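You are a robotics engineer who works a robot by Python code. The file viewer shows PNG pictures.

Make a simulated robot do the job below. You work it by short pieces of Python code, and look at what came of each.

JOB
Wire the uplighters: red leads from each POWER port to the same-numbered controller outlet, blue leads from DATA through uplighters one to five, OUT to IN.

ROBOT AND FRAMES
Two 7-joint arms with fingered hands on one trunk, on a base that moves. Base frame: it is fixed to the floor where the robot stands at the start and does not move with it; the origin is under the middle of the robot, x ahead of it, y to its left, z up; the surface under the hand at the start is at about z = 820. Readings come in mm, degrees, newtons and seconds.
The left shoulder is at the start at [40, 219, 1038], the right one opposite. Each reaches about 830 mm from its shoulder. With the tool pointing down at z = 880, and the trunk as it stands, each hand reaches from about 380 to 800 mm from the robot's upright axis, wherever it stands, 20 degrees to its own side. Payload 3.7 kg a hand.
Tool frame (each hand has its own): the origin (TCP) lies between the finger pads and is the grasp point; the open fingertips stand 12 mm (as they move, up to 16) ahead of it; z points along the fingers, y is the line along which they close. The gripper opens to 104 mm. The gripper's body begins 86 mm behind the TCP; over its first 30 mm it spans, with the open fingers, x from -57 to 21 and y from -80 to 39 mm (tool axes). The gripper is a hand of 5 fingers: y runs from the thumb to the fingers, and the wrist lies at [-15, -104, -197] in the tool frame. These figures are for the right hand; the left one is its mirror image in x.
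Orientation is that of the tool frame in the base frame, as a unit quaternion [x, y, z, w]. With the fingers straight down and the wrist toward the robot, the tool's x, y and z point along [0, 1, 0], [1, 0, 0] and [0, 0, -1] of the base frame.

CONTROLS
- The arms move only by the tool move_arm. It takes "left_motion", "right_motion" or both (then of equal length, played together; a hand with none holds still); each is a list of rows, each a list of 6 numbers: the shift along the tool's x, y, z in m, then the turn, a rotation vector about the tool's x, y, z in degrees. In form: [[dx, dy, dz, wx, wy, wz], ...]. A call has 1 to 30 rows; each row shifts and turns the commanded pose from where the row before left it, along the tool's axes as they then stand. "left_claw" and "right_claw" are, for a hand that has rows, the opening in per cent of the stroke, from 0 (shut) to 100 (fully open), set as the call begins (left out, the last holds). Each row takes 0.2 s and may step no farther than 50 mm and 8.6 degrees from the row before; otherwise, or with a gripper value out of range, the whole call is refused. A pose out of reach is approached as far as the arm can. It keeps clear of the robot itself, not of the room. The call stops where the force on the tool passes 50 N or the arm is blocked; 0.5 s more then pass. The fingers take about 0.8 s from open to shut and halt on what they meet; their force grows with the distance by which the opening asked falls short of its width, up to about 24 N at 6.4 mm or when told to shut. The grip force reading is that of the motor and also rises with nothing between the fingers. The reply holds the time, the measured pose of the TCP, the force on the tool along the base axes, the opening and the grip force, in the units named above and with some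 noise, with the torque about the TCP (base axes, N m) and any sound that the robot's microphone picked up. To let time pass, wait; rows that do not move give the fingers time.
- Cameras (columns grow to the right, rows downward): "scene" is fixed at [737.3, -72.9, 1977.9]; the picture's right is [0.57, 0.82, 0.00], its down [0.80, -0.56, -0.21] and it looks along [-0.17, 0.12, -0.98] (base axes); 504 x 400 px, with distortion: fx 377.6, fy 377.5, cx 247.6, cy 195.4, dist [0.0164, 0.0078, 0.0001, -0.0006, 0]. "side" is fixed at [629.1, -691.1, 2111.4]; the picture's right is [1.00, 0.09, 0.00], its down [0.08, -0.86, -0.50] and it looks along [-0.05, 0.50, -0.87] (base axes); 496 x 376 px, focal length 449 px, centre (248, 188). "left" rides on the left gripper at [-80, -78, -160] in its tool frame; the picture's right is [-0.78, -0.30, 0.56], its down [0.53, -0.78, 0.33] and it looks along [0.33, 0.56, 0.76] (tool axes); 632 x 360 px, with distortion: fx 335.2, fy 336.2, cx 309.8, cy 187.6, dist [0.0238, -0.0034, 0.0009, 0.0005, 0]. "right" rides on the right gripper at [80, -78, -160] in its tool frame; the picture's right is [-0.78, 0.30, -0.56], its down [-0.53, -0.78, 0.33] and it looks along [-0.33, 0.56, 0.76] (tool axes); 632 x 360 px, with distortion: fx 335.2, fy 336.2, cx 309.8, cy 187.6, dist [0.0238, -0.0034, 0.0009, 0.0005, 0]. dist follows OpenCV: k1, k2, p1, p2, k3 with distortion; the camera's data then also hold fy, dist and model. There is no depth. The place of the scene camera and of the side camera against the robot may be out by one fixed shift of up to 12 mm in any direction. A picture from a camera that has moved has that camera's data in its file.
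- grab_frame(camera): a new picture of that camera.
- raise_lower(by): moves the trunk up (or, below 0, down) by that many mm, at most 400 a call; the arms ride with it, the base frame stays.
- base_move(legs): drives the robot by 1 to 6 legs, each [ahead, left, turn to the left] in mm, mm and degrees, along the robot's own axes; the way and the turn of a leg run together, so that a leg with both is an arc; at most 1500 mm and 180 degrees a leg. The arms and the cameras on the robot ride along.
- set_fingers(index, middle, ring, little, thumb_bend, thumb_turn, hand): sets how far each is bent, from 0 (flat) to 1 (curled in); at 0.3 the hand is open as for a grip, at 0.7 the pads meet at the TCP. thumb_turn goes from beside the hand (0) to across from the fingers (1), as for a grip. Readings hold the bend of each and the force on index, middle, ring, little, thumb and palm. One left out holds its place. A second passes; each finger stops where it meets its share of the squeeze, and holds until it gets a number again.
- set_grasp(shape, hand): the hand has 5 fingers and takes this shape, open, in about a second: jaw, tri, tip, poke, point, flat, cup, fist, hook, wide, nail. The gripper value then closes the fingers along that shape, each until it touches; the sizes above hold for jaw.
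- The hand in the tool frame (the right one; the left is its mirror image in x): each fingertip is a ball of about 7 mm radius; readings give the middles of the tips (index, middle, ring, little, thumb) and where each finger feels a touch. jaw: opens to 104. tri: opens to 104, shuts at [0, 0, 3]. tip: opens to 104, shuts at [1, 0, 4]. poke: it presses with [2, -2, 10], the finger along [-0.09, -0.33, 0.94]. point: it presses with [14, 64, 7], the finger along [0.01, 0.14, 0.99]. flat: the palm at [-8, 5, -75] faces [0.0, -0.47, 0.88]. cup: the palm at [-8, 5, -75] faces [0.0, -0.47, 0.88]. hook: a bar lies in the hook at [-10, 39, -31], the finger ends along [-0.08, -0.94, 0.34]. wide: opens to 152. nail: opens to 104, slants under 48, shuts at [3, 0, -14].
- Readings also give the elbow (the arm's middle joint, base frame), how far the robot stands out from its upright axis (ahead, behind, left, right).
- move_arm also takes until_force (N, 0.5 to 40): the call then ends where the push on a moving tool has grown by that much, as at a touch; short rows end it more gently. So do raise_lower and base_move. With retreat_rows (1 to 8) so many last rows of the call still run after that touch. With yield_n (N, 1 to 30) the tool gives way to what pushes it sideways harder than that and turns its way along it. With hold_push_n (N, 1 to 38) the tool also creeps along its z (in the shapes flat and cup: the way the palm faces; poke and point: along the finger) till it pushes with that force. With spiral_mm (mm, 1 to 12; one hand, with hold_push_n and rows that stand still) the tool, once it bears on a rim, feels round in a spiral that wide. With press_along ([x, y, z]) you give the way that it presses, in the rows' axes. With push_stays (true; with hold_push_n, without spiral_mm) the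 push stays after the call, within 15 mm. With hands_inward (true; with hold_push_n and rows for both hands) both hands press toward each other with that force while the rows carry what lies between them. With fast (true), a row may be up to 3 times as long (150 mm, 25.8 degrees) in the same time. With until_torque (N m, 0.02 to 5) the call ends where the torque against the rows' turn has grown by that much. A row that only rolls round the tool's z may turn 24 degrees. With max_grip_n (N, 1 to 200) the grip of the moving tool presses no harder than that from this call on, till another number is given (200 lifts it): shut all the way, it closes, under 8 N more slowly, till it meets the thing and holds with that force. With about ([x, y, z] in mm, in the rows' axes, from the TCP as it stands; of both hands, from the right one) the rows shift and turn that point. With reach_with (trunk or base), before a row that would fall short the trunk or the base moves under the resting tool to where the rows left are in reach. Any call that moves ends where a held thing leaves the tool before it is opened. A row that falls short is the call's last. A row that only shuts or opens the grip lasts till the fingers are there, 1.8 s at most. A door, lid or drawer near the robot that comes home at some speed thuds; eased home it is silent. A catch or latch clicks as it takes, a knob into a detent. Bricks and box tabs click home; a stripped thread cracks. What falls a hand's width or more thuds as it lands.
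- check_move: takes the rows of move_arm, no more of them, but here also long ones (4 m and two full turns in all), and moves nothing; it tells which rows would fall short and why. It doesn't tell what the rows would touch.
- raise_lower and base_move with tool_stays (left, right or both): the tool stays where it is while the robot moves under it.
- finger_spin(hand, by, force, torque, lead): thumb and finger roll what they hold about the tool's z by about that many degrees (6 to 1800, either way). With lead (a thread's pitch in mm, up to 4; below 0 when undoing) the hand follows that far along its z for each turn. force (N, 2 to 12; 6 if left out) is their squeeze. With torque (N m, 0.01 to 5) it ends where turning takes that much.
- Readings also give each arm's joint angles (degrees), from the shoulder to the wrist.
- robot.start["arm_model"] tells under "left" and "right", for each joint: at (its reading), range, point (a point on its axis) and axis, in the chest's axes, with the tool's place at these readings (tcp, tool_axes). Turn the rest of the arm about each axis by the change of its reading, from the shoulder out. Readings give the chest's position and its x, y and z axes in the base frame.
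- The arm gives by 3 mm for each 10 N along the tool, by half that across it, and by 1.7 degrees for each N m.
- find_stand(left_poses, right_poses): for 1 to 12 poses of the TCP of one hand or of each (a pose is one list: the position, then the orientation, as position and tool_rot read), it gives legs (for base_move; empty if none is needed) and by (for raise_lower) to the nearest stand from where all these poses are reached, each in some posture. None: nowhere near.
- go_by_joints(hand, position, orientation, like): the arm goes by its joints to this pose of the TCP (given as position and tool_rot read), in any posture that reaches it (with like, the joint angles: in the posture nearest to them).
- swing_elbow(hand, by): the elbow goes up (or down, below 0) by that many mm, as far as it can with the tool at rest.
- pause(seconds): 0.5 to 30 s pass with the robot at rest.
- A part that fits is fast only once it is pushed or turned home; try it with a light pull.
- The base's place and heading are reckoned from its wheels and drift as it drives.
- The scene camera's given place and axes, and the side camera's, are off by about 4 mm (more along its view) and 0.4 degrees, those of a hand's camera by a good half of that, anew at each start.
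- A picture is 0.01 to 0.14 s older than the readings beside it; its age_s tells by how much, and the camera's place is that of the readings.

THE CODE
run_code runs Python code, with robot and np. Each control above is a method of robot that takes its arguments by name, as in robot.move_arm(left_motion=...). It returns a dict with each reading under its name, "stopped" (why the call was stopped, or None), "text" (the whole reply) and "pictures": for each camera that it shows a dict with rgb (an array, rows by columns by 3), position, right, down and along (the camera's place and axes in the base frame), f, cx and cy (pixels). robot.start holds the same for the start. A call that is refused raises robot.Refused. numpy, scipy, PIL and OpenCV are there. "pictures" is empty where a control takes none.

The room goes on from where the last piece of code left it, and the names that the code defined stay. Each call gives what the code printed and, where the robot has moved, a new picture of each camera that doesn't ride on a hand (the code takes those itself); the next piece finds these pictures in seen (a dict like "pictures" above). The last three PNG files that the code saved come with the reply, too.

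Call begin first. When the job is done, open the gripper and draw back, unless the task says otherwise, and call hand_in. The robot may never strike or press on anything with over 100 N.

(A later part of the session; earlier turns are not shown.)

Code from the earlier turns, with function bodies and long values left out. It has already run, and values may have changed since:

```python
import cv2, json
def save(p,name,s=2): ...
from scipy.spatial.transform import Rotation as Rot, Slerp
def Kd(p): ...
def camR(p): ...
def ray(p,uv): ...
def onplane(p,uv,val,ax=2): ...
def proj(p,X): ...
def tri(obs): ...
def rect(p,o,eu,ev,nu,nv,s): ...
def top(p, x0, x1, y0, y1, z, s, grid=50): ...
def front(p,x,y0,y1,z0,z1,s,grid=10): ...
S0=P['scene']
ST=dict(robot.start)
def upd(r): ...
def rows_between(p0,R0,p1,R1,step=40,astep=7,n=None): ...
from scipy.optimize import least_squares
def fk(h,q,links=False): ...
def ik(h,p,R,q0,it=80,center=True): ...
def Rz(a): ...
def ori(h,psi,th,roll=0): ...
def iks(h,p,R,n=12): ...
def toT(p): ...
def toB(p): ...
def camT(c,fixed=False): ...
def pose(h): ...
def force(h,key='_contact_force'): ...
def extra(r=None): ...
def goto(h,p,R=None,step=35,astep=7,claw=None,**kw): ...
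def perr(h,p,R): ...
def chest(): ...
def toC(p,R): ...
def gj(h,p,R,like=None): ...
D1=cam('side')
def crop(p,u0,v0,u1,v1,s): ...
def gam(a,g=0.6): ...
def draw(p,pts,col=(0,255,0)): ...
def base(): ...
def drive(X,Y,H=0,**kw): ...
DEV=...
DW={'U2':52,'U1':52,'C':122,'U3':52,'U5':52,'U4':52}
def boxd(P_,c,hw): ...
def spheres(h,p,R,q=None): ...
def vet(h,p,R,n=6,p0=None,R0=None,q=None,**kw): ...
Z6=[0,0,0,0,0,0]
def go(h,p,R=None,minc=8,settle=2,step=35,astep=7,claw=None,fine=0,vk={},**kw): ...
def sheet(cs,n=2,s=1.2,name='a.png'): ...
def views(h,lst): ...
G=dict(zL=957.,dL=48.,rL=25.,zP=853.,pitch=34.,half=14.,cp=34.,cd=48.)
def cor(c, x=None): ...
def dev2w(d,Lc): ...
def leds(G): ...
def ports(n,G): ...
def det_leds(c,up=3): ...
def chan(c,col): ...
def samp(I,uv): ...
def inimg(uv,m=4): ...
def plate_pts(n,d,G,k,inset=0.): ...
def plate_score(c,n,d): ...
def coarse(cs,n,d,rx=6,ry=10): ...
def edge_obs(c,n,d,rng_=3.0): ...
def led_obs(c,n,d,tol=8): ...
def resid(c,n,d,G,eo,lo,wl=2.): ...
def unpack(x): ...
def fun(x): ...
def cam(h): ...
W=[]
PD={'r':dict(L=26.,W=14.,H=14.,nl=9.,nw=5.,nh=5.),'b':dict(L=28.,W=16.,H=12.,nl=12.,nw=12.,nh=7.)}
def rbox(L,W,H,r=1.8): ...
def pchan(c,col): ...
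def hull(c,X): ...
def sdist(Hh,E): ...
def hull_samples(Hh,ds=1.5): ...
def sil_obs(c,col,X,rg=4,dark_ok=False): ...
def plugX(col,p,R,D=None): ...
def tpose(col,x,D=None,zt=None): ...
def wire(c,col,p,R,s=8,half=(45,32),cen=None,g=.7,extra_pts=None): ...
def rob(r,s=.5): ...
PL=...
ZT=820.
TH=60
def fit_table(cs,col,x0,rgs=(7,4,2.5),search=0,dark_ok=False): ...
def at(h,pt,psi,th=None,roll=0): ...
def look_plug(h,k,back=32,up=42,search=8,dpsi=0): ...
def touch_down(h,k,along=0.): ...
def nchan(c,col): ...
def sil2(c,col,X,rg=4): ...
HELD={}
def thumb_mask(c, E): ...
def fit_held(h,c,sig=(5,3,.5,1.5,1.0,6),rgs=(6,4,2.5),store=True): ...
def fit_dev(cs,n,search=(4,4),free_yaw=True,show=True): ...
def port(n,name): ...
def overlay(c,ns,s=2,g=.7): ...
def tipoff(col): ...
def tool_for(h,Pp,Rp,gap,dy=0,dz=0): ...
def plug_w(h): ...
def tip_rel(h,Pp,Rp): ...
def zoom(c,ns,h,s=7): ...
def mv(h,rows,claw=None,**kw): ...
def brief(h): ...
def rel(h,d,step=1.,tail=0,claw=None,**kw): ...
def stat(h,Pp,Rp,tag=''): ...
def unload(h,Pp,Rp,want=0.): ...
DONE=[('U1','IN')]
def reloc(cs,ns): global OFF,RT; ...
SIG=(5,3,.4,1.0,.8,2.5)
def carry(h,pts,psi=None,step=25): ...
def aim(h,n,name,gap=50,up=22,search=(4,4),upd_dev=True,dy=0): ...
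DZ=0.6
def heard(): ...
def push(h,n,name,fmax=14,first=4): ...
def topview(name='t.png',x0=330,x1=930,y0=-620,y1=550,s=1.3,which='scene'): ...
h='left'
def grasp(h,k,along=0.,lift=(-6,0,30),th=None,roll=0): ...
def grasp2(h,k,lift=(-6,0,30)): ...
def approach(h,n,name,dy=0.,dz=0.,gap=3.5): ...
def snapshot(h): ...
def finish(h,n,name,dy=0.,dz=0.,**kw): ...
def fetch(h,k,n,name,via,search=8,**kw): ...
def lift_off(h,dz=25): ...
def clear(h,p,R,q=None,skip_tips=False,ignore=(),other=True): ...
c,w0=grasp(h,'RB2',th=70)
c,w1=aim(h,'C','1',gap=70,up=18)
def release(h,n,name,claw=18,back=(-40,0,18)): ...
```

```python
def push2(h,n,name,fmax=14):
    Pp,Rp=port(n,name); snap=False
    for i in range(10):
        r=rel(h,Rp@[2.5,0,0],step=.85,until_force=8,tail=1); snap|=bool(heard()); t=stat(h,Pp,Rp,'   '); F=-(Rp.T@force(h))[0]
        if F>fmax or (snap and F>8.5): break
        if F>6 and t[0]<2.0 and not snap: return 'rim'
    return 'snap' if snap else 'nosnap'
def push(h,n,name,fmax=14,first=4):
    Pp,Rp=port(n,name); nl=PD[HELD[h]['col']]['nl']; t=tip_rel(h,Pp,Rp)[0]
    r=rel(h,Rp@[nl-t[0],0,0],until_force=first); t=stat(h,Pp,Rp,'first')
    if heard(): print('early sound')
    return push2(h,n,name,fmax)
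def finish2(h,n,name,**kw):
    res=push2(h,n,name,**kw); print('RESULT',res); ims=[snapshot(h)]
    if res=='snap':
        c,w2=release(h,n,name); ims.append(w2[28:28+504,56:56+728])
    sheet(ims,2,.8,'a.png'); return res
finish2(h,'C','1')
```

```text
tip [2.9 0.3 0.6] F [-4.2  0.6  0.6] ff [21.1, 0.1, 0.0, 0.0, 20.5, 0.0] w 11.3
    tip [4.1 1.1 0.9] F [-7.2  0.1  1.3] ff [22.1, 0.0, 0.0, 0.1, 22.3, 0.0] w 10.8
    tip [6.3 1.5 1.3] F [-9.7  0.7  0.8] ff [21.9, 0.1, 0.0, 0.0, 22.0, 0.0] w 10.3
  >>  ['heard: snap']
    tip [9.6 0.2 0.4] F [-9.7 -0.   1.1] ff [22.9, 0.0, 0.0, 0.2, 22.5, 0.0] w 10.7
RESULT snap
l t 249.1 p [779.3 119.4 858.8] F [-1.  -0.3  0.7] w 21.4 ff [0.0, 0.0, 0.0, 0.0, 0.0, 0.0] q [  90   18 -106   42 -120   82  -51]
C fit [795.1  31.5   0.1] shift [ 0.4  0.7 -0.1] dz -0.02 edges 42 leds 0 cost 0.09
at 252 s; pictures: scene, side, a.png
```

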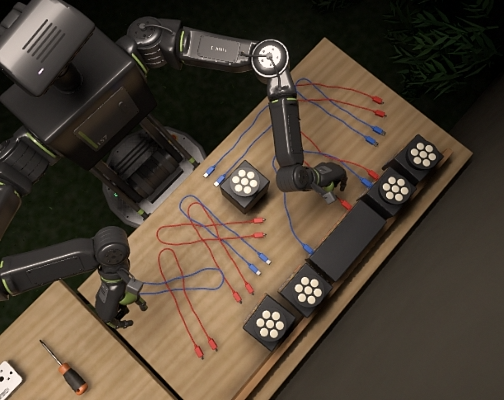

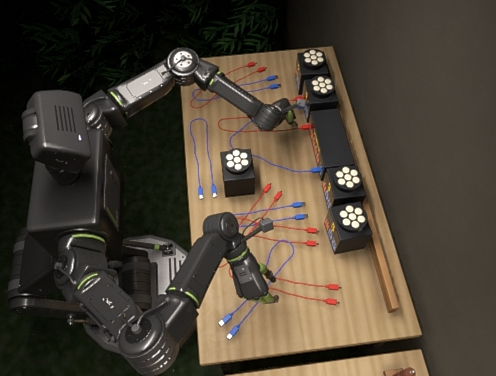

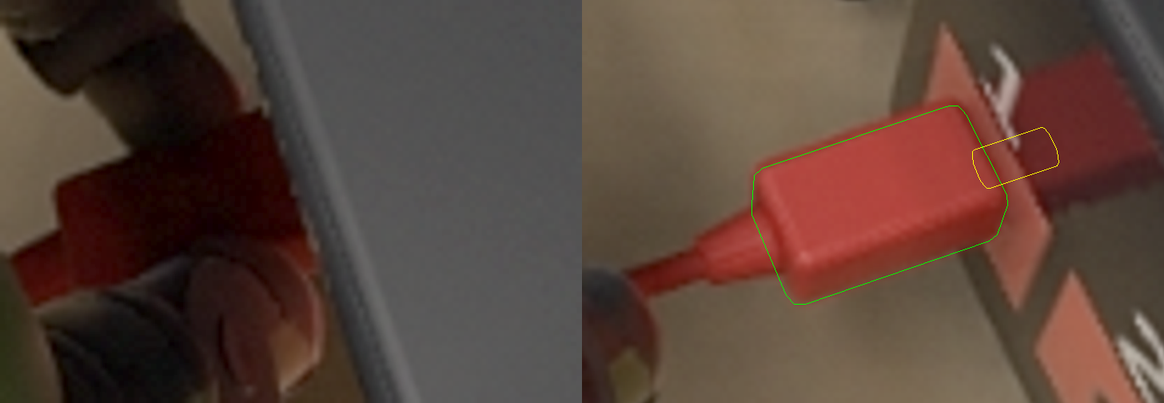

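```python
go(h,[690,130,950],ori(h,0,55),settle=0)
drive(78,-45)
go(h,[700,220,930],ori(h,0,50),settle=3); c=cam(h); reloc([c],['U1','U2'])
fetch(h,'BA2','U1','OUT',[(705,330,890),(705,200,895)]); topview()
```

```text
drive [ 76.3 -39.5   0.4] None []
reloc [ 0.1 -0.  -0.3] [('U1', 54, 7), ('U2', 49, 7)] 0.26
BA2 fit [704.9 345.2   6.5] n 64 cost 0.11 shift [1.3 0.7 0.7]
  >> stopped in row 8 (force) 
touch: pinch [-0.3  2.3  8.2] [[4.8, 22.6, 12.2], None, None, None, None]
l t 265.0 p [697.5 345.5 861.8] F [ 0.4  0.5 -0.6] w 8.5 ff [10.5, 0.0, 0.0, 0.0, 10.4, 0.2] q [  94   43 -109   82 -131   86  -28]
[[-1.6, 4.7, 4.0], None, None, None, [-0.8, -9.4, 3.6]]
held fit [-0.7  0.7  0.  -0.  -0.1 -0.7] n 58 cost 0.022
held fit [-2.   0.9  0.   0.  -0.2  1.7] n 56 cost 0.031
U1 fit [793.5 215.2   0.3] shift [-1.4 -0.2  0.2] dz -0.32 edges 45 leds 6 cost 0.06
at 270 s; pictures: scene, side, a.png, b.png, t.png
```

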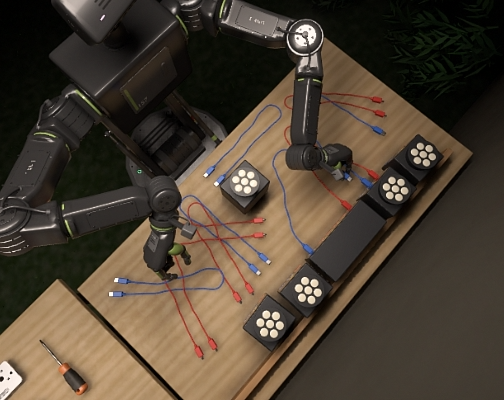

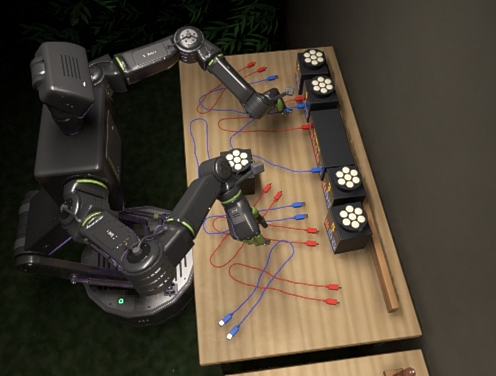

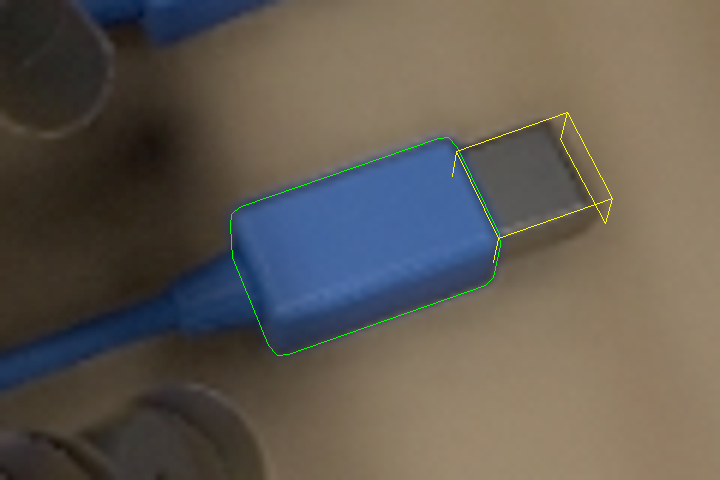

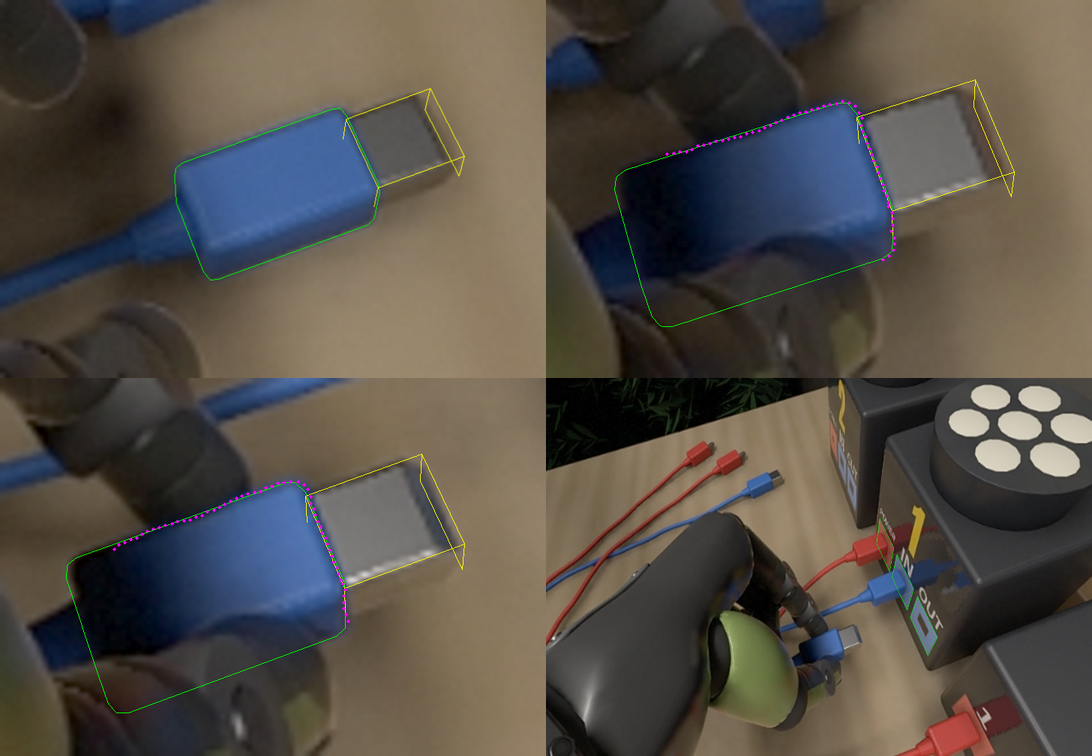

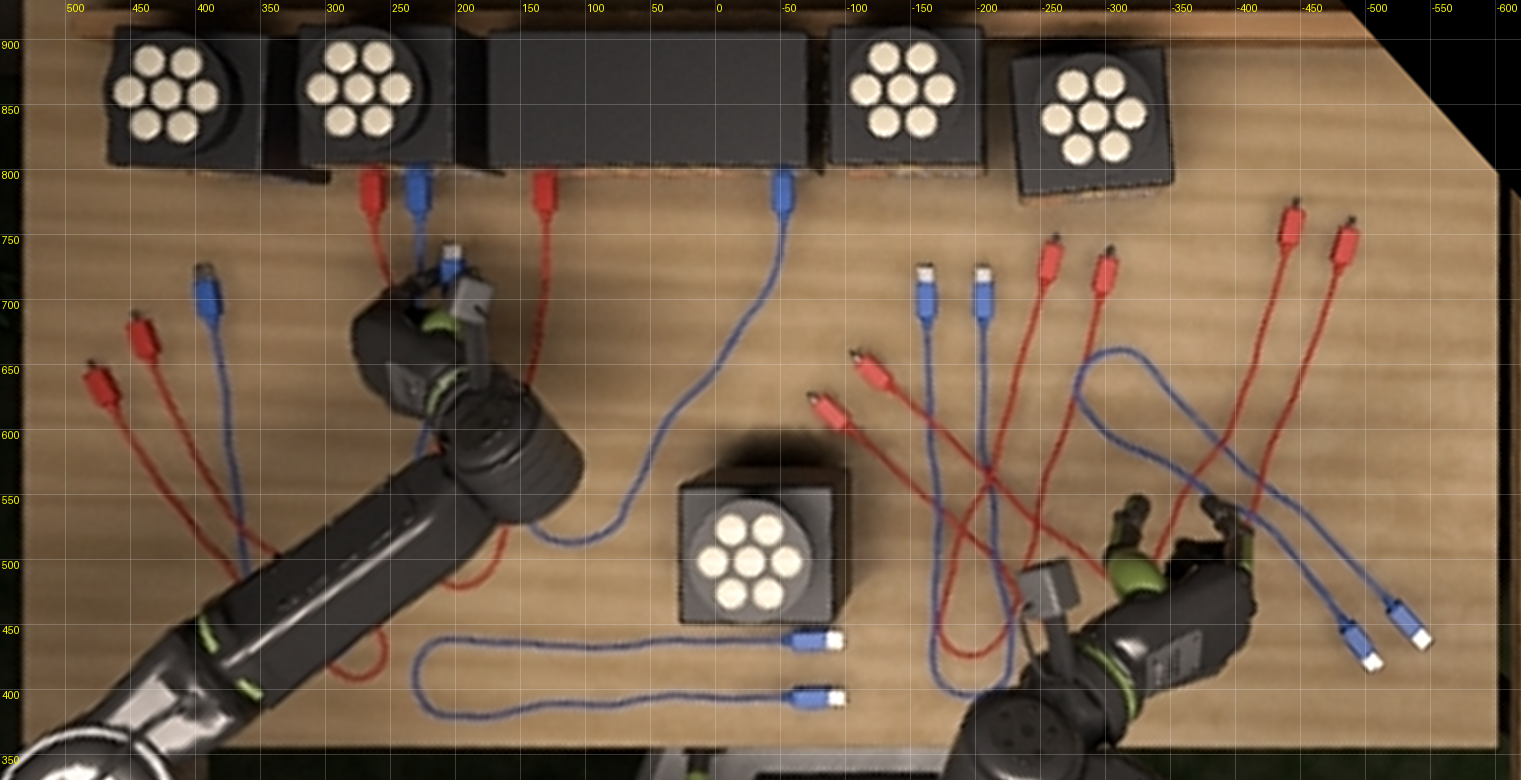

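```python
def fetch(h,k,n,name,via,search=8,gap=50,**kw):
    c,w=look_plug(h,k,search=search); LAST['w']=w; c,w0=grasp(h,k,**kw)
    carry(h,via)
    c,w1=aim(h,n,name,gap=gap)
    sheet([cv2.resize(w,(728,504)),w0,w1,cv2.resize(overlay(c,[n]),(728,504))],2,.7,'b.png')
LAST={}
finish(h,'U1','OUT',dy=.3)
```

```text
held fit [ 0.3  0.9  0.  -0.1 -0.2  1.6] n 52 cost 0.045
near tip [-1.4 -0.4  0.6] F [-0.2  0.7  0.2] ff [10.5, 0.1, 0.1, 0.0, 10.4, 0.0] w 8.5
  >> stopped in row 11 (force) 
first tip [ 4.5 -0.7  0.5] F [-2.8  0.2 -0.5] ff [20.1, 0.0, 0.1, 0.0, 19.8, 0.0] w 8.0
    tip [6.5 0.3 2. ] F [-5.4  1.1  0.6] ff [22.6, 0.0, 0.0, 0.0, 22.5, 0.0] w 7.3
    tip [7.5 1.  1.6] F [-9.3  1.   1.9] ff [23.2, 0.0, 0.0, 0.0, 22.8, 0.1] w 7.3
    tip [9.8 2.2 1.8] F [-12.8   2.5   0.5] ff [23.5, 0.1, 0.0, 0.1, 23.8, 0.0] w 7.3
    tip [9.7 0.8 2.6] F [-15.5   2.8   1.1] ff [24.1, 0.0, 0.0, 0.0, 26.4, 0.0] w 7.3
RESULT nosnap
at 281 s; pictures: scene, side, a.png
```

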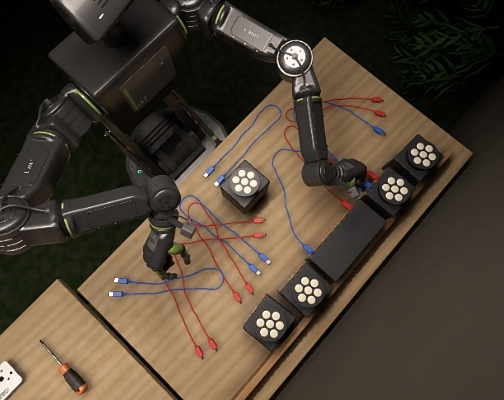

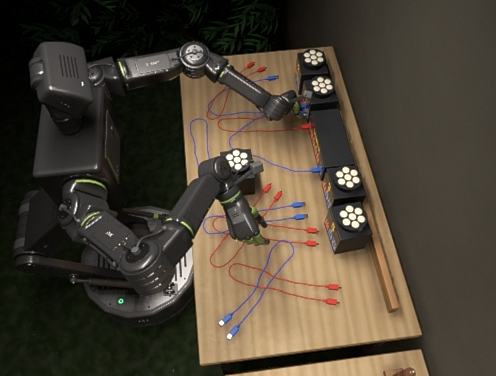

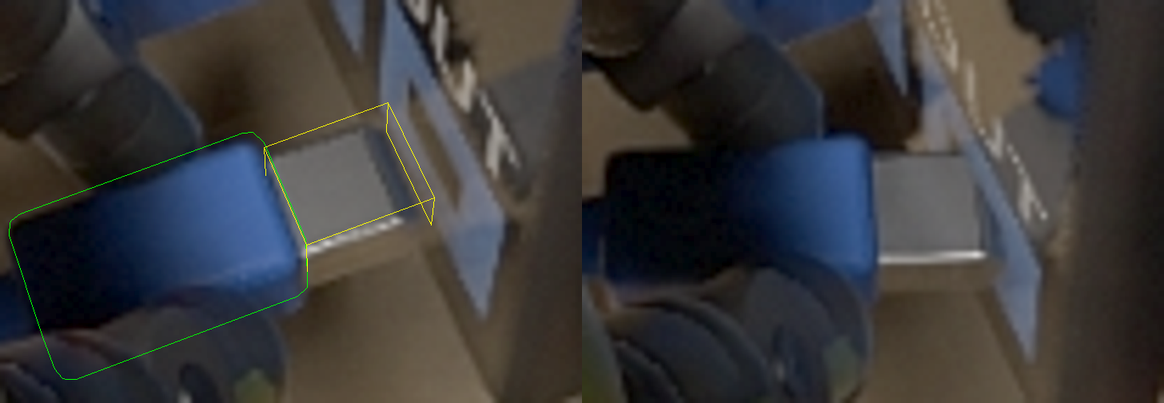

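```python
Pp,Rp=port('U1','OUT')
rel(h,Rp@[-24,0,0],step=3,tail=3); stat(h,Pp,Rp); print(ST.get('left_touch'),ST['left_fingertips'])
c=cam(h); p,R=plug_w(h); save(wire(c,'b',p,R,8,(70,50),cen=p+R@[15,0,0]),'a.png',1)
```

```text
tip [-7.7 -1.5  0.9] F [-0.6  0.2  0.7] ff [12.0, 0.0, 0.0, 0.1, 11.5, 0.0] w 3.1
[[-4.7, 5.2, 5.6], None, None, None, [-9.6, -10.5, 3.2]] [[-4.3, 8.2, 5.1], [9.1, -2.0, -58.7], [25.3, -4.0, -66.0], [37.0, -5.1, -70.8], [-9.5, -11.4, 3.3]]
at 284 s; pictures: scene, side, a.png
```

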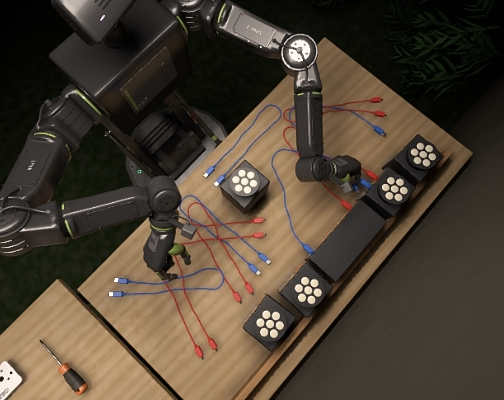

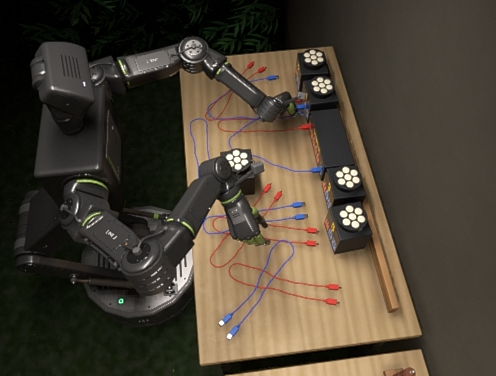

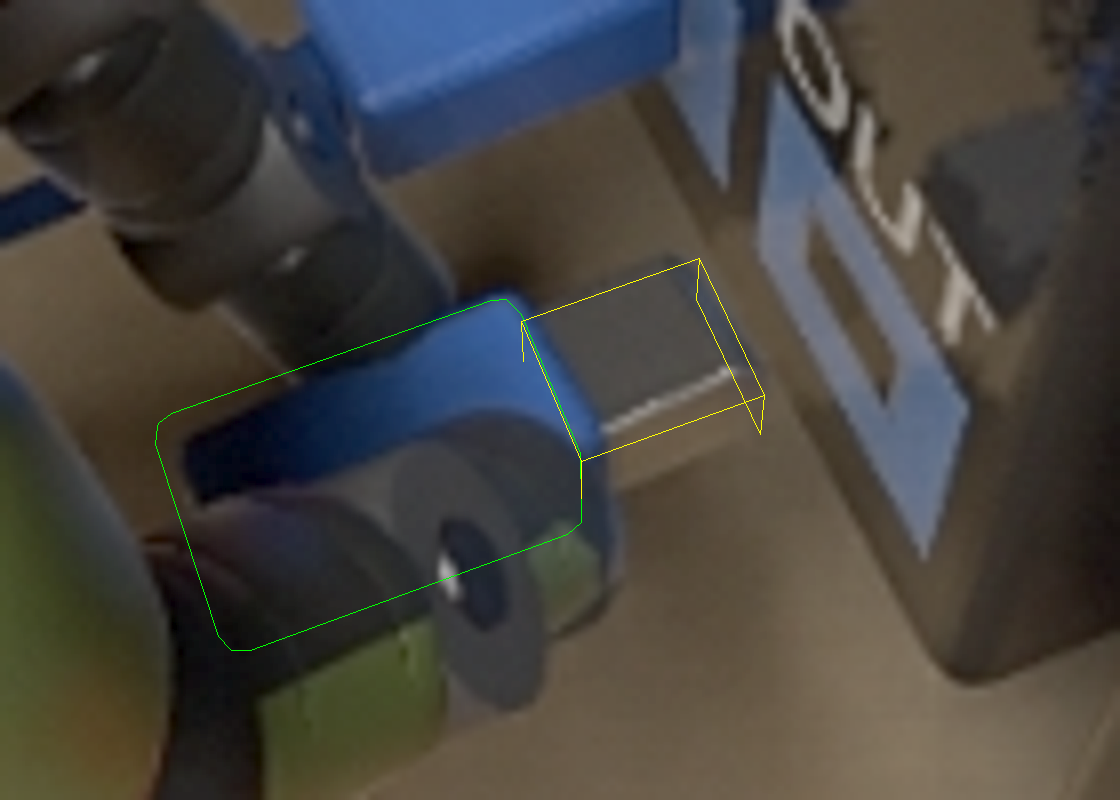

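```python
def put_down(h,X,Y,psi,claw=30):
    H=HELD[h]; R=Rz(psi)@H['R'].T
    go(h,np.array([X,Y,ZT+40])-R@H['p'],R,settle=0,step=15,minc=3)
    go(h,np.array([X,Y,ZT+15])-R@H['p'],R,settle=2,step=8,minc=-3)
    rel(h,[0,0,-12],until_force=2.0); brief(h)
    mv(h,[Z6]*4,claw); rel(h,[0,0,28],step=7)
    PL[H['k']][1:]=[X,Y,psi]
put_down(h,718,168,0)
c,w=look_plug(h,'BA2'); save(w,'a.png',1); save(overlay(c,['U1','C']),'b.png',1)
```

```text
>> stopped in row 10 (force) 
l t 292.2 p [717.7 168.8 832. ] F [0.4 0.2 0.9] w 2.6 ff [12.7, 0.0, 0.0, 0.0, 13.2, 0.0] q [  88   22 -107   76 -130   90  -22]
BA2 fit [727.3 163.9   9.6] n 43 cost 0.17 shift [ 9.3 -4.1  9.6]
at 296 s; pictures: scene, side, a.png, b.png
```

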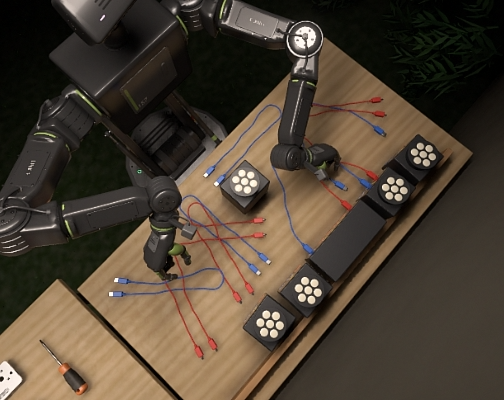

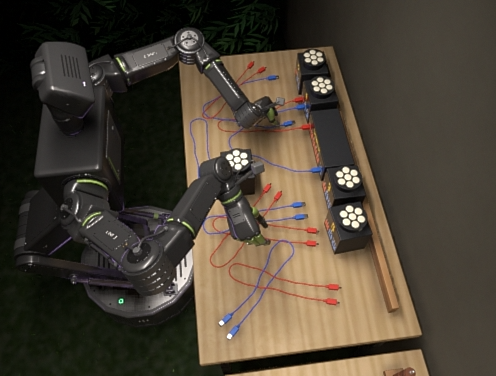

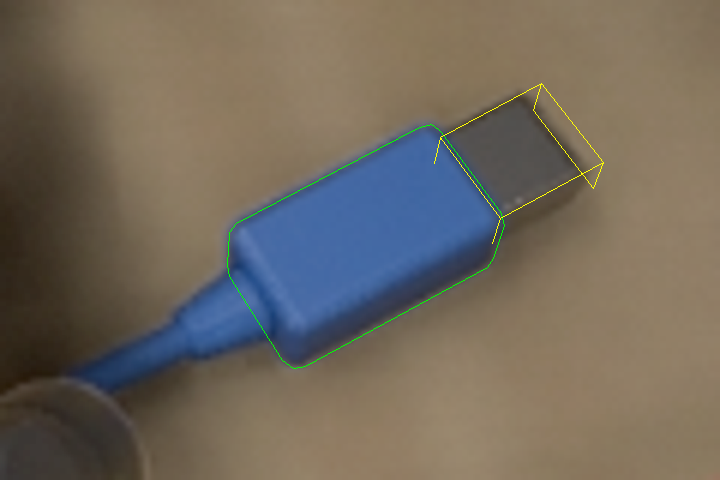

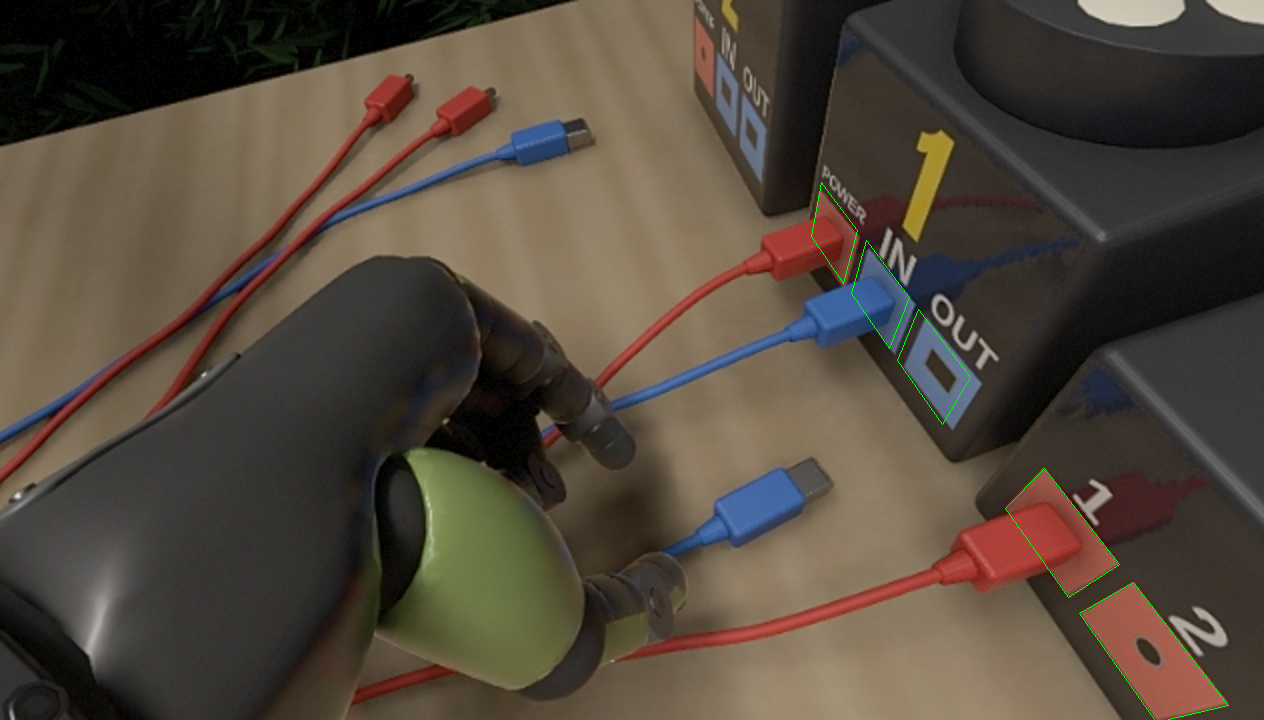

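```python
def gchan(c):
    if 'gch' not in c:
        a=c['rgb'].astype(float); c['gch']=100*(a[...,2]-a[...,0])/(a[...,2]+a[...,0]+8)
    return c['gch']
NZ=dict(w=11.0,z=3.8)
def nose_lines(p,R):
    xs=np.linspace(PD['b']['L']/2+2.5,PD['b']['L']/2+10,8)
    return [p+np.c_[xs,0*xs+s*NZ['w']/2,0*xs+NZ['z']]@R.T for s in(1,-1)]
def nose_obs(c,p,R,rg=4):
    I=gchan(c); Ls=nose_lines(p,R); U=[proj(c,x) for x in Ls]; out=[]; s=np.arange(-rg-3,rg+3.01,.25)
    for k in(0,1):
        t=U[k][-1]-U[k][0]; t/=np.linalg.norm(t); n=np.array([-t[1],t[0]]); n*=np.sign(n@(U[k][0]-U[1-k][0]))
        for u in U[k]:
            pr=samp(I,u+s[:,None,None]*n+np.array([-1,0,1])[None,:,None]*t).mean(1); g=pr[:-12]-pr[12:]; g[:6]=0; g[-6:]=0; i=g.argmax(); j0=i+6
            hi,lo=pr[j0-10],pr[j0+10]
            if g[i]<4.5 or j0<13 or j0>len(s)-14 or hi>9 or lo>-6 or hi-lo<5: continue
            lv=(hi+lo)/2; j=np.where((pr[j0-8:j0+8]>=lv)&(pr[j0-7:j0+9]<lv))[0]
            if not len(j): continue
            j=j[-1]+j0-8; out.append((k,u+(s[j]+.25*(pr[j]-lv)/(pr[j]-pr[j+1]))*n))
    return out
def nose_res(c,p,R,ob):
    U=[proj(c,x[[0,-1]]) for x in nose_lines(p,R)]; r=[]
    for k,e in ob:
        t=U[k][1]-U[k][0]; t/=np.linalg.norm(t); n=np.array([-t[1],t[0]]); n*=np.sign(n@(U[k][0]-U[1-k][0])); r.append(n@(e-U[k][0]))
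    return np.array(r)
# check on plugs lying on the table, where the whole outline fixes the pose
for cc,x0 in[(c,PL['BA2'][1:]),(W[0],(719.5,212.4,-6)),(W[1],(703.6,344.5,5.8)),(W[2],(719.5,212.4,-6)),(W[1],(698.9,387.4,10))]:
    x,n_,cost=fit_table([cc],'b',x0); p,R=tpose('b',x); ob=nose_obs(cc,p,R); r=nose_res(cc,p,R,ob); k=np.array([o[0] for o in ob])
    print(x,n_,[(int((k==j).sum()),round(float(np.median(r[k==j])),2)) for j in(0,1) if (k==j).any()])
```

```text
[727.3 163.9   9.6] 43 [(8, -0.69), (8, 0.57)]
[720.4 212.1  -5.6] 61 [(8, -1.27), (8, 1.62)]
[703.8 344.7   6.6] 63 [(8, -1.16), (8, 1.18)]
[717.9 211.5  -6.7] 55 [(8, -0.72), (8, 0.93)]
[699.1 387.7  10.7] 60 [(7, -1.28), (8, 0.97)]
at 296 s; pictures: none, as the robot has not moved
```

```python
PD['b'].update(W=15.7,nl=13.)
def index_mask(c,E):
    t=c['tips'][0]; Bw=c['tp']+c['tR']@t; u=proj(c,Bw); return np.linalg.norm(E-u,axis=1)>8.0*335/np.linalg.norm(Bw-c['position'])
def fit_held(h,c,sig=None,rgs=(6,4,2.5),store=True,quiet=False):
    sig=sig or SIG
    H=HELD[h]; col=H['col']; hp,hR=H['p0'],H['R0']; x=np.array(H.get('x',np.zeros(6)))
    def P_(x): return hp+hR@x[:3],hR@Rot.from_rotvec(x[3:],degrees=True).as_matrix()
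    def Wd(x):
        a,b=P_(x); return c['tp']+c['tR']@a,c['tR']@b
    for it,rg in enumerate(rgs):
        E=sil2(c,col,plugX(col,*Wd(x)),rg); E=E[thumb_mask(c,E)]
        ob=nose_obs(c,*Wd(x),max(rg,4)) if col=='b' and it>0 else []
        def f(x):
            r=[rob(sdist(hull(c,plugX(col,*Wd(x))),E),.7)*.4,x/np.array(sig)]
            if ob: r.append(rob(nose_res(c,*Wd(x),ob),.8)*1.3)
            return np.concatenate(r)
        sol=least_squares(f,x,max_nfev=20); x=sol.x
    if store: H['x']=x; H['p'],H['R']=P_(x)
    if not quiet: print('held fit',x,'n',len(E),len(ob),'cost',round(sol.cost/max(1,len(E)),3))
    return wire(c,col,*Wd(x),7,(52,36),cen=Wd(x)[0]+Wd(x)[1]@[10,0,0],extra_pts=np.vstack([E]+[o[1] for o in ob]))
SIG=(5,3,.3,.8,.6,3)
def fit_near(c,n):
    d0=np.array(DEV[n],float); d=d0.copy()
    for rg in(3,2):
        eo=edge_obs(c,n,d,rg); lo=led_obs(c,n,d,5)
        if len(eo)+2*len(lo)<12: return list(d0),0
        f=lambda x:np.r_[rob(resid(c,n,np.r_[x,d0[2]],G,eo,lo,1.),.5),(x-d0[:2])/1.0]
        d[:2]=least_squares(f,d[:2],max_nfev=10).x
    return list(d),len(eo)+2*len(lo)
def port_at(n,name,d):
    y=[p[1] for p in ports(n,G) if p[0]==name][0]; return dev2w(d,[0,y,G['zP']]),Rz(d[2])
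def measure(h,n,name):
    c=cam(h); fit_held(h,c,rgs=(4,3,2.5),quiet=True); d,k=fit_near(c,n); Pp,Rp=port_at(n,name,d); t,a=tip_rel(h,Pp,Rp)
    print('  seen: tip',t,'ang',a,'dev shift',np.array(d[:2])-DEV[n][:2],k)
    p,R=plug_w(h); col=HELD[h]['col']; cen=p+R@[16,0,0]; im=wire(c,col,p,R,7,(52,36),cen=cen)
    u0=np.round(proj(c,cen))-[52,36]; hw,hh=(6.7,4.6) if col=='b' else (3.2,3.2)
    tt=np.array([(1,1),(1,-1),(-1,-1),(-1,1)],float) if col=='b' else np.c_[np.cos(np.arange(12)*np.pi/6),np.sin(np.arange(12)*np.pi/6)]
    cv2.polylines(im,[np.round((proj(c,Pp+np.c_[0*tt[:,0],tt*[hw,hh]]@Rp.T)-u0+.5)*7).astype(np.int32)],True,(0,255,255),1)
    return t,a,im
def approach(h,n,name,dy=0.,dz=0.,gap=3.):
    Pp,Rp=port(n,name)
    go(h,*tool_for(h,Pp,Rp,gap+16,dy,dz+DZ+8),minc=2,step=15,settle=0)
    go(h,*tool_for(h,Pp,Rp,gap+8,dy,dz+DZ),minc=2,step=5,settle=3,until_force=5)
    for i in range(4):
        t,a,im=measure(h,n,name)
        ey,ez=t[1]-dy,t[2]-dz-DZ
        if i>0 and abs(ey)<.6 and abs(ez)<.9: break
        if i==3: break
        dx=max(0.,-t[0]-gap-(2 if i==0 else 0))
        p,R=pose(h); pp,PR=plug_w(h); tipw=pp+PR@[tipoff(HELD[h]['col']),0,0]
        dR=Rz(-a[2]*0.8) if (i==0 and abs(a[2])>1) else np.eye(3)
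        p1=tipw+Rp@[dx,-ey*(1 if i==0 else .8),-ez*.7]+dR@(p-tipw)
        mv(h,rows_between(p,R,p1,dR@R,step=2.5)+[Z6]*2)
    return im
def contact(h,n,name,f=3.):
    Pp,Rp=port(n,name); t=tip_rel(h,Pp,Rp)[0]; nl=PD[HELD[h]['col']]['nl']
    rel(h,Rp@[nl-t[0]-1,0,0],until_force=f); stat(h,Pp,Rp,'first')
    return measure(h,n,name)
c,w0=grasp(h,'BA2')
c,w1=aim(h,'U1','OUT')
w2=approach(h,'U1','OUT'); t,a,w3=contact(h,'U1','OUT')
sheet([w0,w1,w2,w3],2,1)
```

```text
>> stopped in row 6 (force) 
touch: pinch [ 1.5  0.9 10. ] [None, None, None, None, [4.4, -24.2, 11.8]]
l t 303.6 p [719.4 163.2 862.8] F [ 0.   0.  -0.5] w 10.3 ff [9.7, 0.0, 0.0, 0.0, 9.7, 0.0] q [  90   17 -104   68 -126   98  -18]
[[0.0, 7.8, 4.6], None, None, None, [-0.9, -7.1, 3.4]]
held fit [ 0.   1.   0.   0.3  0.  -2.6] n 56 16 cost 0.037
held fit [-1.4  0.8  0.   0.4 -0.  -2.5] n 56 16 cost 0.049
U1 fit [792.  212.4   2.6] shift [-1.5 -2.8  2.4] dz -0.23 edges 47 leds 6 cost 0.05
  seen: tip [-9.9  1.8 -0.4] ang [0.1 0.2 4.2] dev shift [ 1.6 -0. ] 35
  seen: tip [-4.6 -0.2  0.3] ang [ 0.4  0.5 -1.1] dev shift [ 1.6 -0.7] 36
  >> stopped in row 9 (force) 
first tip [ 4.3 -1.8 -0.4] F [-1.5 -0.5  0. ] ff [13.0, 0.0, 0.1, 0.0, 12.9, 0.0] w 11.7
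  seen: tip [ 0.7 -0.3 -0.4] ang [ 0.2  0.5 -5.1] dev shift [ 0.2 -1.1] 31
at 311 s; pictures: scene, side, a.png
```

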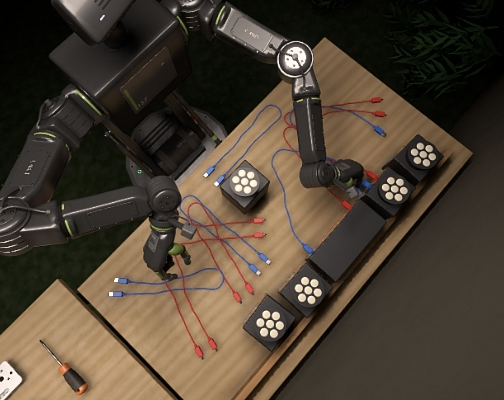

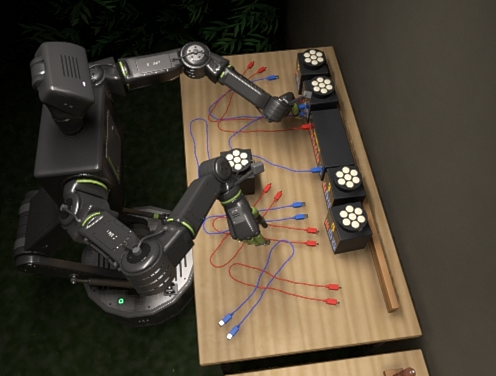

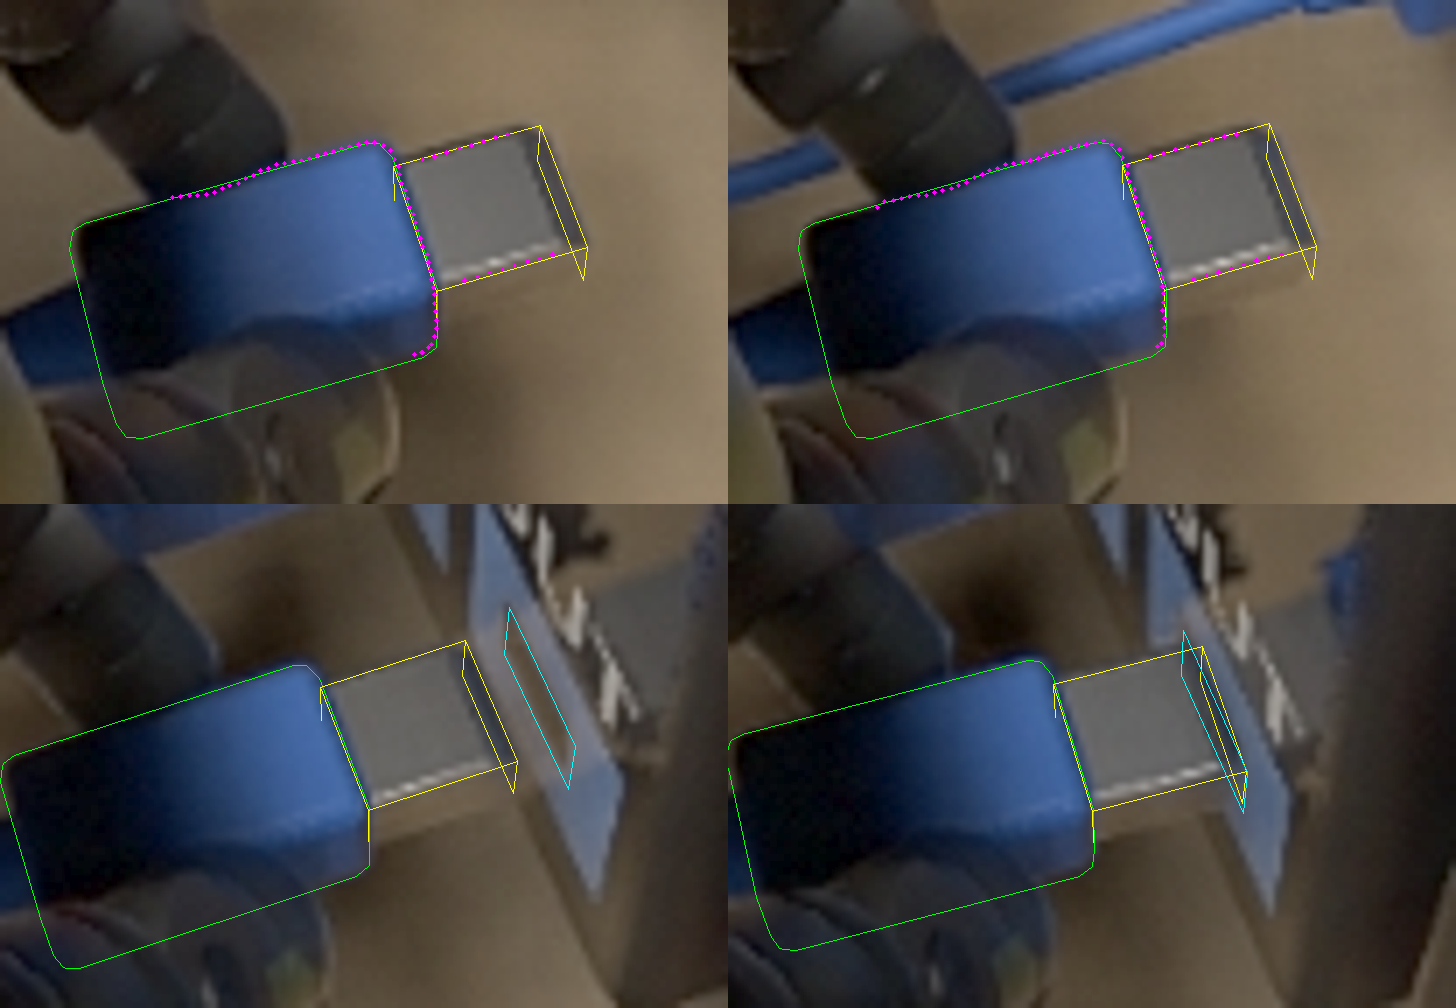

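```python
Pp,Rp=port('U1','OUT')
rel(h,Rp@[-8,0,2.0],step=2.5,tail=3)
t,a,w0=measure(h,'U1','OUT')
rel(h,Rp@[0,-t[1]+.3,1.8-t[2]],step=2.5,tail=3)
t,a,w1=measure(h,'U1','OUT')
t,a,w2=contact(h,'U1','OUT')
sheet([w0,w1,w2],2,.8)
```

```text
seen: tip [-6.7 -0.7  2.7] ang [ 0.2  0.5 -0.9] dev shift [2.  0.6] 35
  seen: tip [-6.4  0.9  1.3] ang [ 0.3  0.5 -0.5] dev shift [-0.3 -0.4] 35
  >> stopped in row 14 (force) 
first tip [2.7 0.1 0.5] F [-1.4  0.1 -2. ] ff [18.3, 0.0, 0.0, 0.0, 17.6, 0.1] w 10.5
  seen: tip [6.  3.1 0.4] ang [-0.4  0.5  2.1] dev shift [0. 0.] 0
at 316 s; pictures: scene, side, a.png
```

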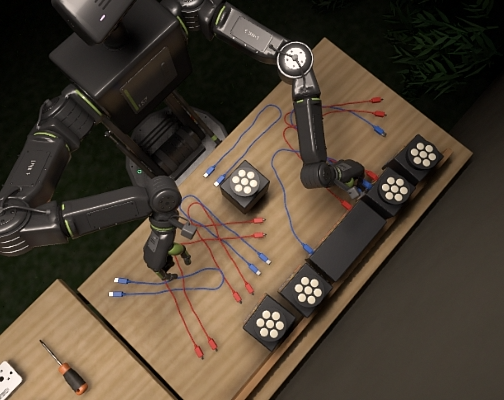

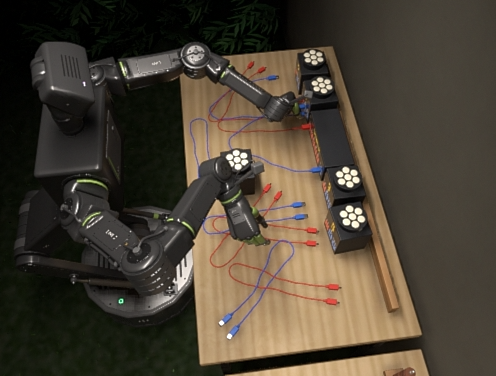

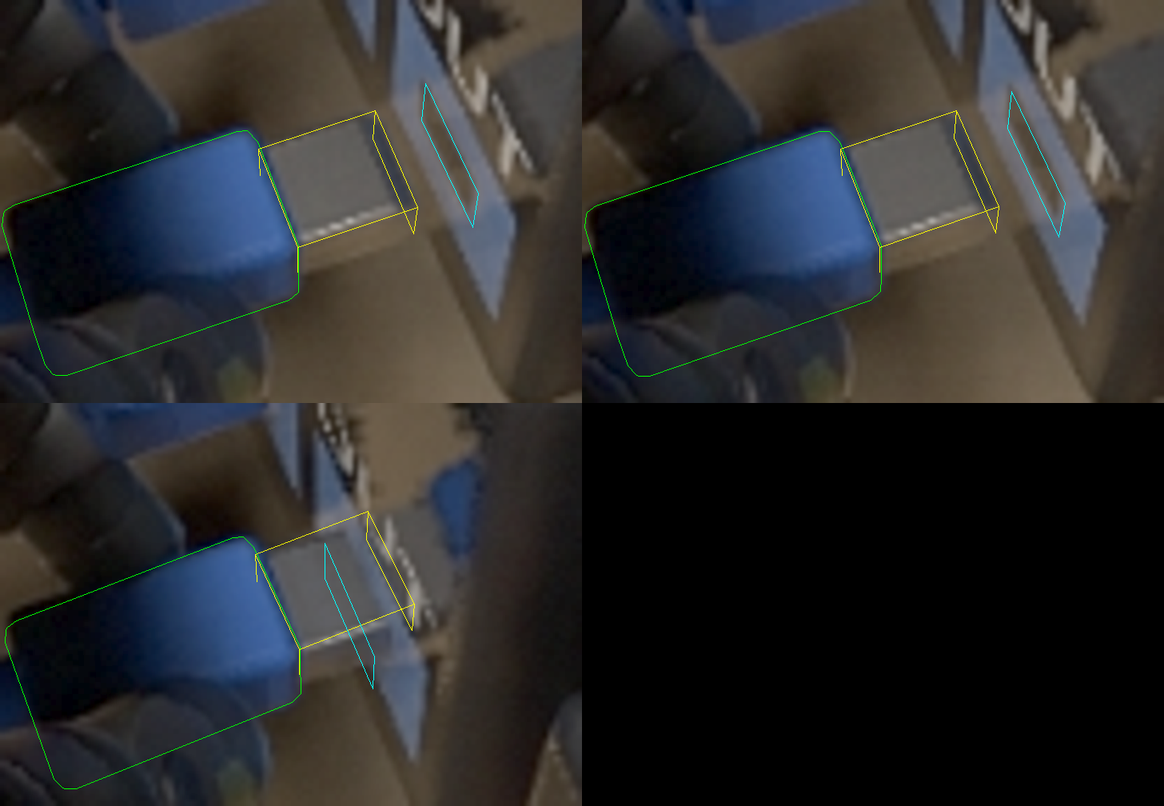

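```python
def push2(h,n,name,fmax=14,show=None):
    Pp,Rp=port(n,name); snap=False; x0=np.array(HELD[h]['x'])
    for i in range(14):
        r=rel(h,Rp@[2.5,0,0],step=.85,until_force=8,tail=1); snap|=bool(heard()); F=Rp.T@force(h)
        c=cam(h); ft=np.array(ST[h+'_fingertips']); skew=ft[0,0]-ft[4,0]
        t=tip_rel(h,Pp,Rp)[0]; print('    tip',t,'F',F,'skew',round(skew,1),'ff',ST[h+'_finger forces'][0])
        if -F[0]>fmax or (snap and -F[0]>8.5): break
        if abs(skew)>4.5 and not snap: return 'skew'
    return 'snap' if snap else 'nosnap'
finish2(h,'U1','OUT')
```

```text
tip [9.2 3.1 2.1] F [-2.9  0.3  0.6] skew -1.4 ff 22.7
    tip [10.9  4.6  1.7] F [-3.4  1.3  0.5] skew -2.1 ff 22.6
    tip [11.2  3.4  1.9] F [-7.6  1.3  1. ] skew -1.4 ff 23.3
    tip [14.3  4.2  1.8] F [-12.4   0.4   0.5] skew -2.4 ff 22.9
    tip [13.8  3.1  1.5] F [-14.6   1.6  -0.4] skew -2.4 ff 23.3
RESULT nosnap
at 322 s; pictures: scene, side, a.png
```

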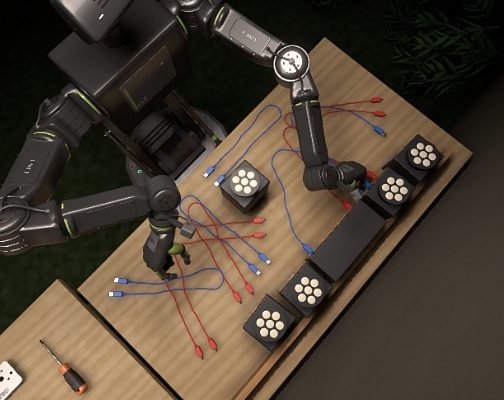

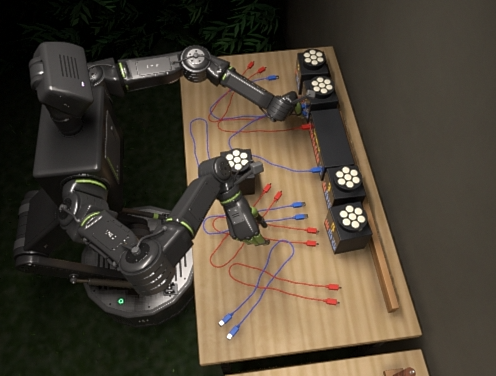

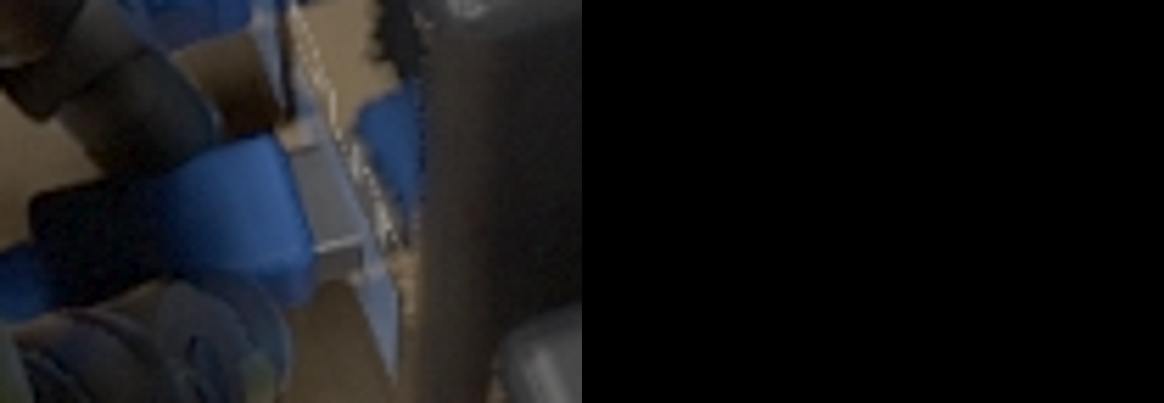

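```python
Pp,Rp=port('U1','OUT'); print(unload(h,Pp,Rp,-3))
c=cam(h); w=fit_held(h,c); print(plug_w(h)[0],Rot.from_matrix(plug_w(h)[1]).as_rotvec(degrees=True))
d=fit_dev([c],'U1',None)
save(overlay(c,['U1','U2','C']),'a.png',1); save(w,'b.png',1); print(ST['left_torque'],ST.get('left_touch'),ST['left_finger forces'])
```

```text
[-4.8  0.3 -1.3]
held fit [ 0.1 -0.5 -0.   0.  -0.   2.1] n 47 3 cost 0.047
[776.5 177.1 854.3] [-0.4  0.7  3.7]
U1 fit [793.6 211.3   2.6] shift [ 1.6 -1.1 -0. ] dz -0.18 edges 0 leds 5 cost 0.08
[0.05, 0.05, 0.0] [[-1.0, 8.1, 3.2], None, None, None, [-1.9, -7.4, 2.2]] [22.1, 0.1, 0.0, 0.0, 22.4, 0.1]
at 327 s; pictures: scene, side, a.png, b.png
```

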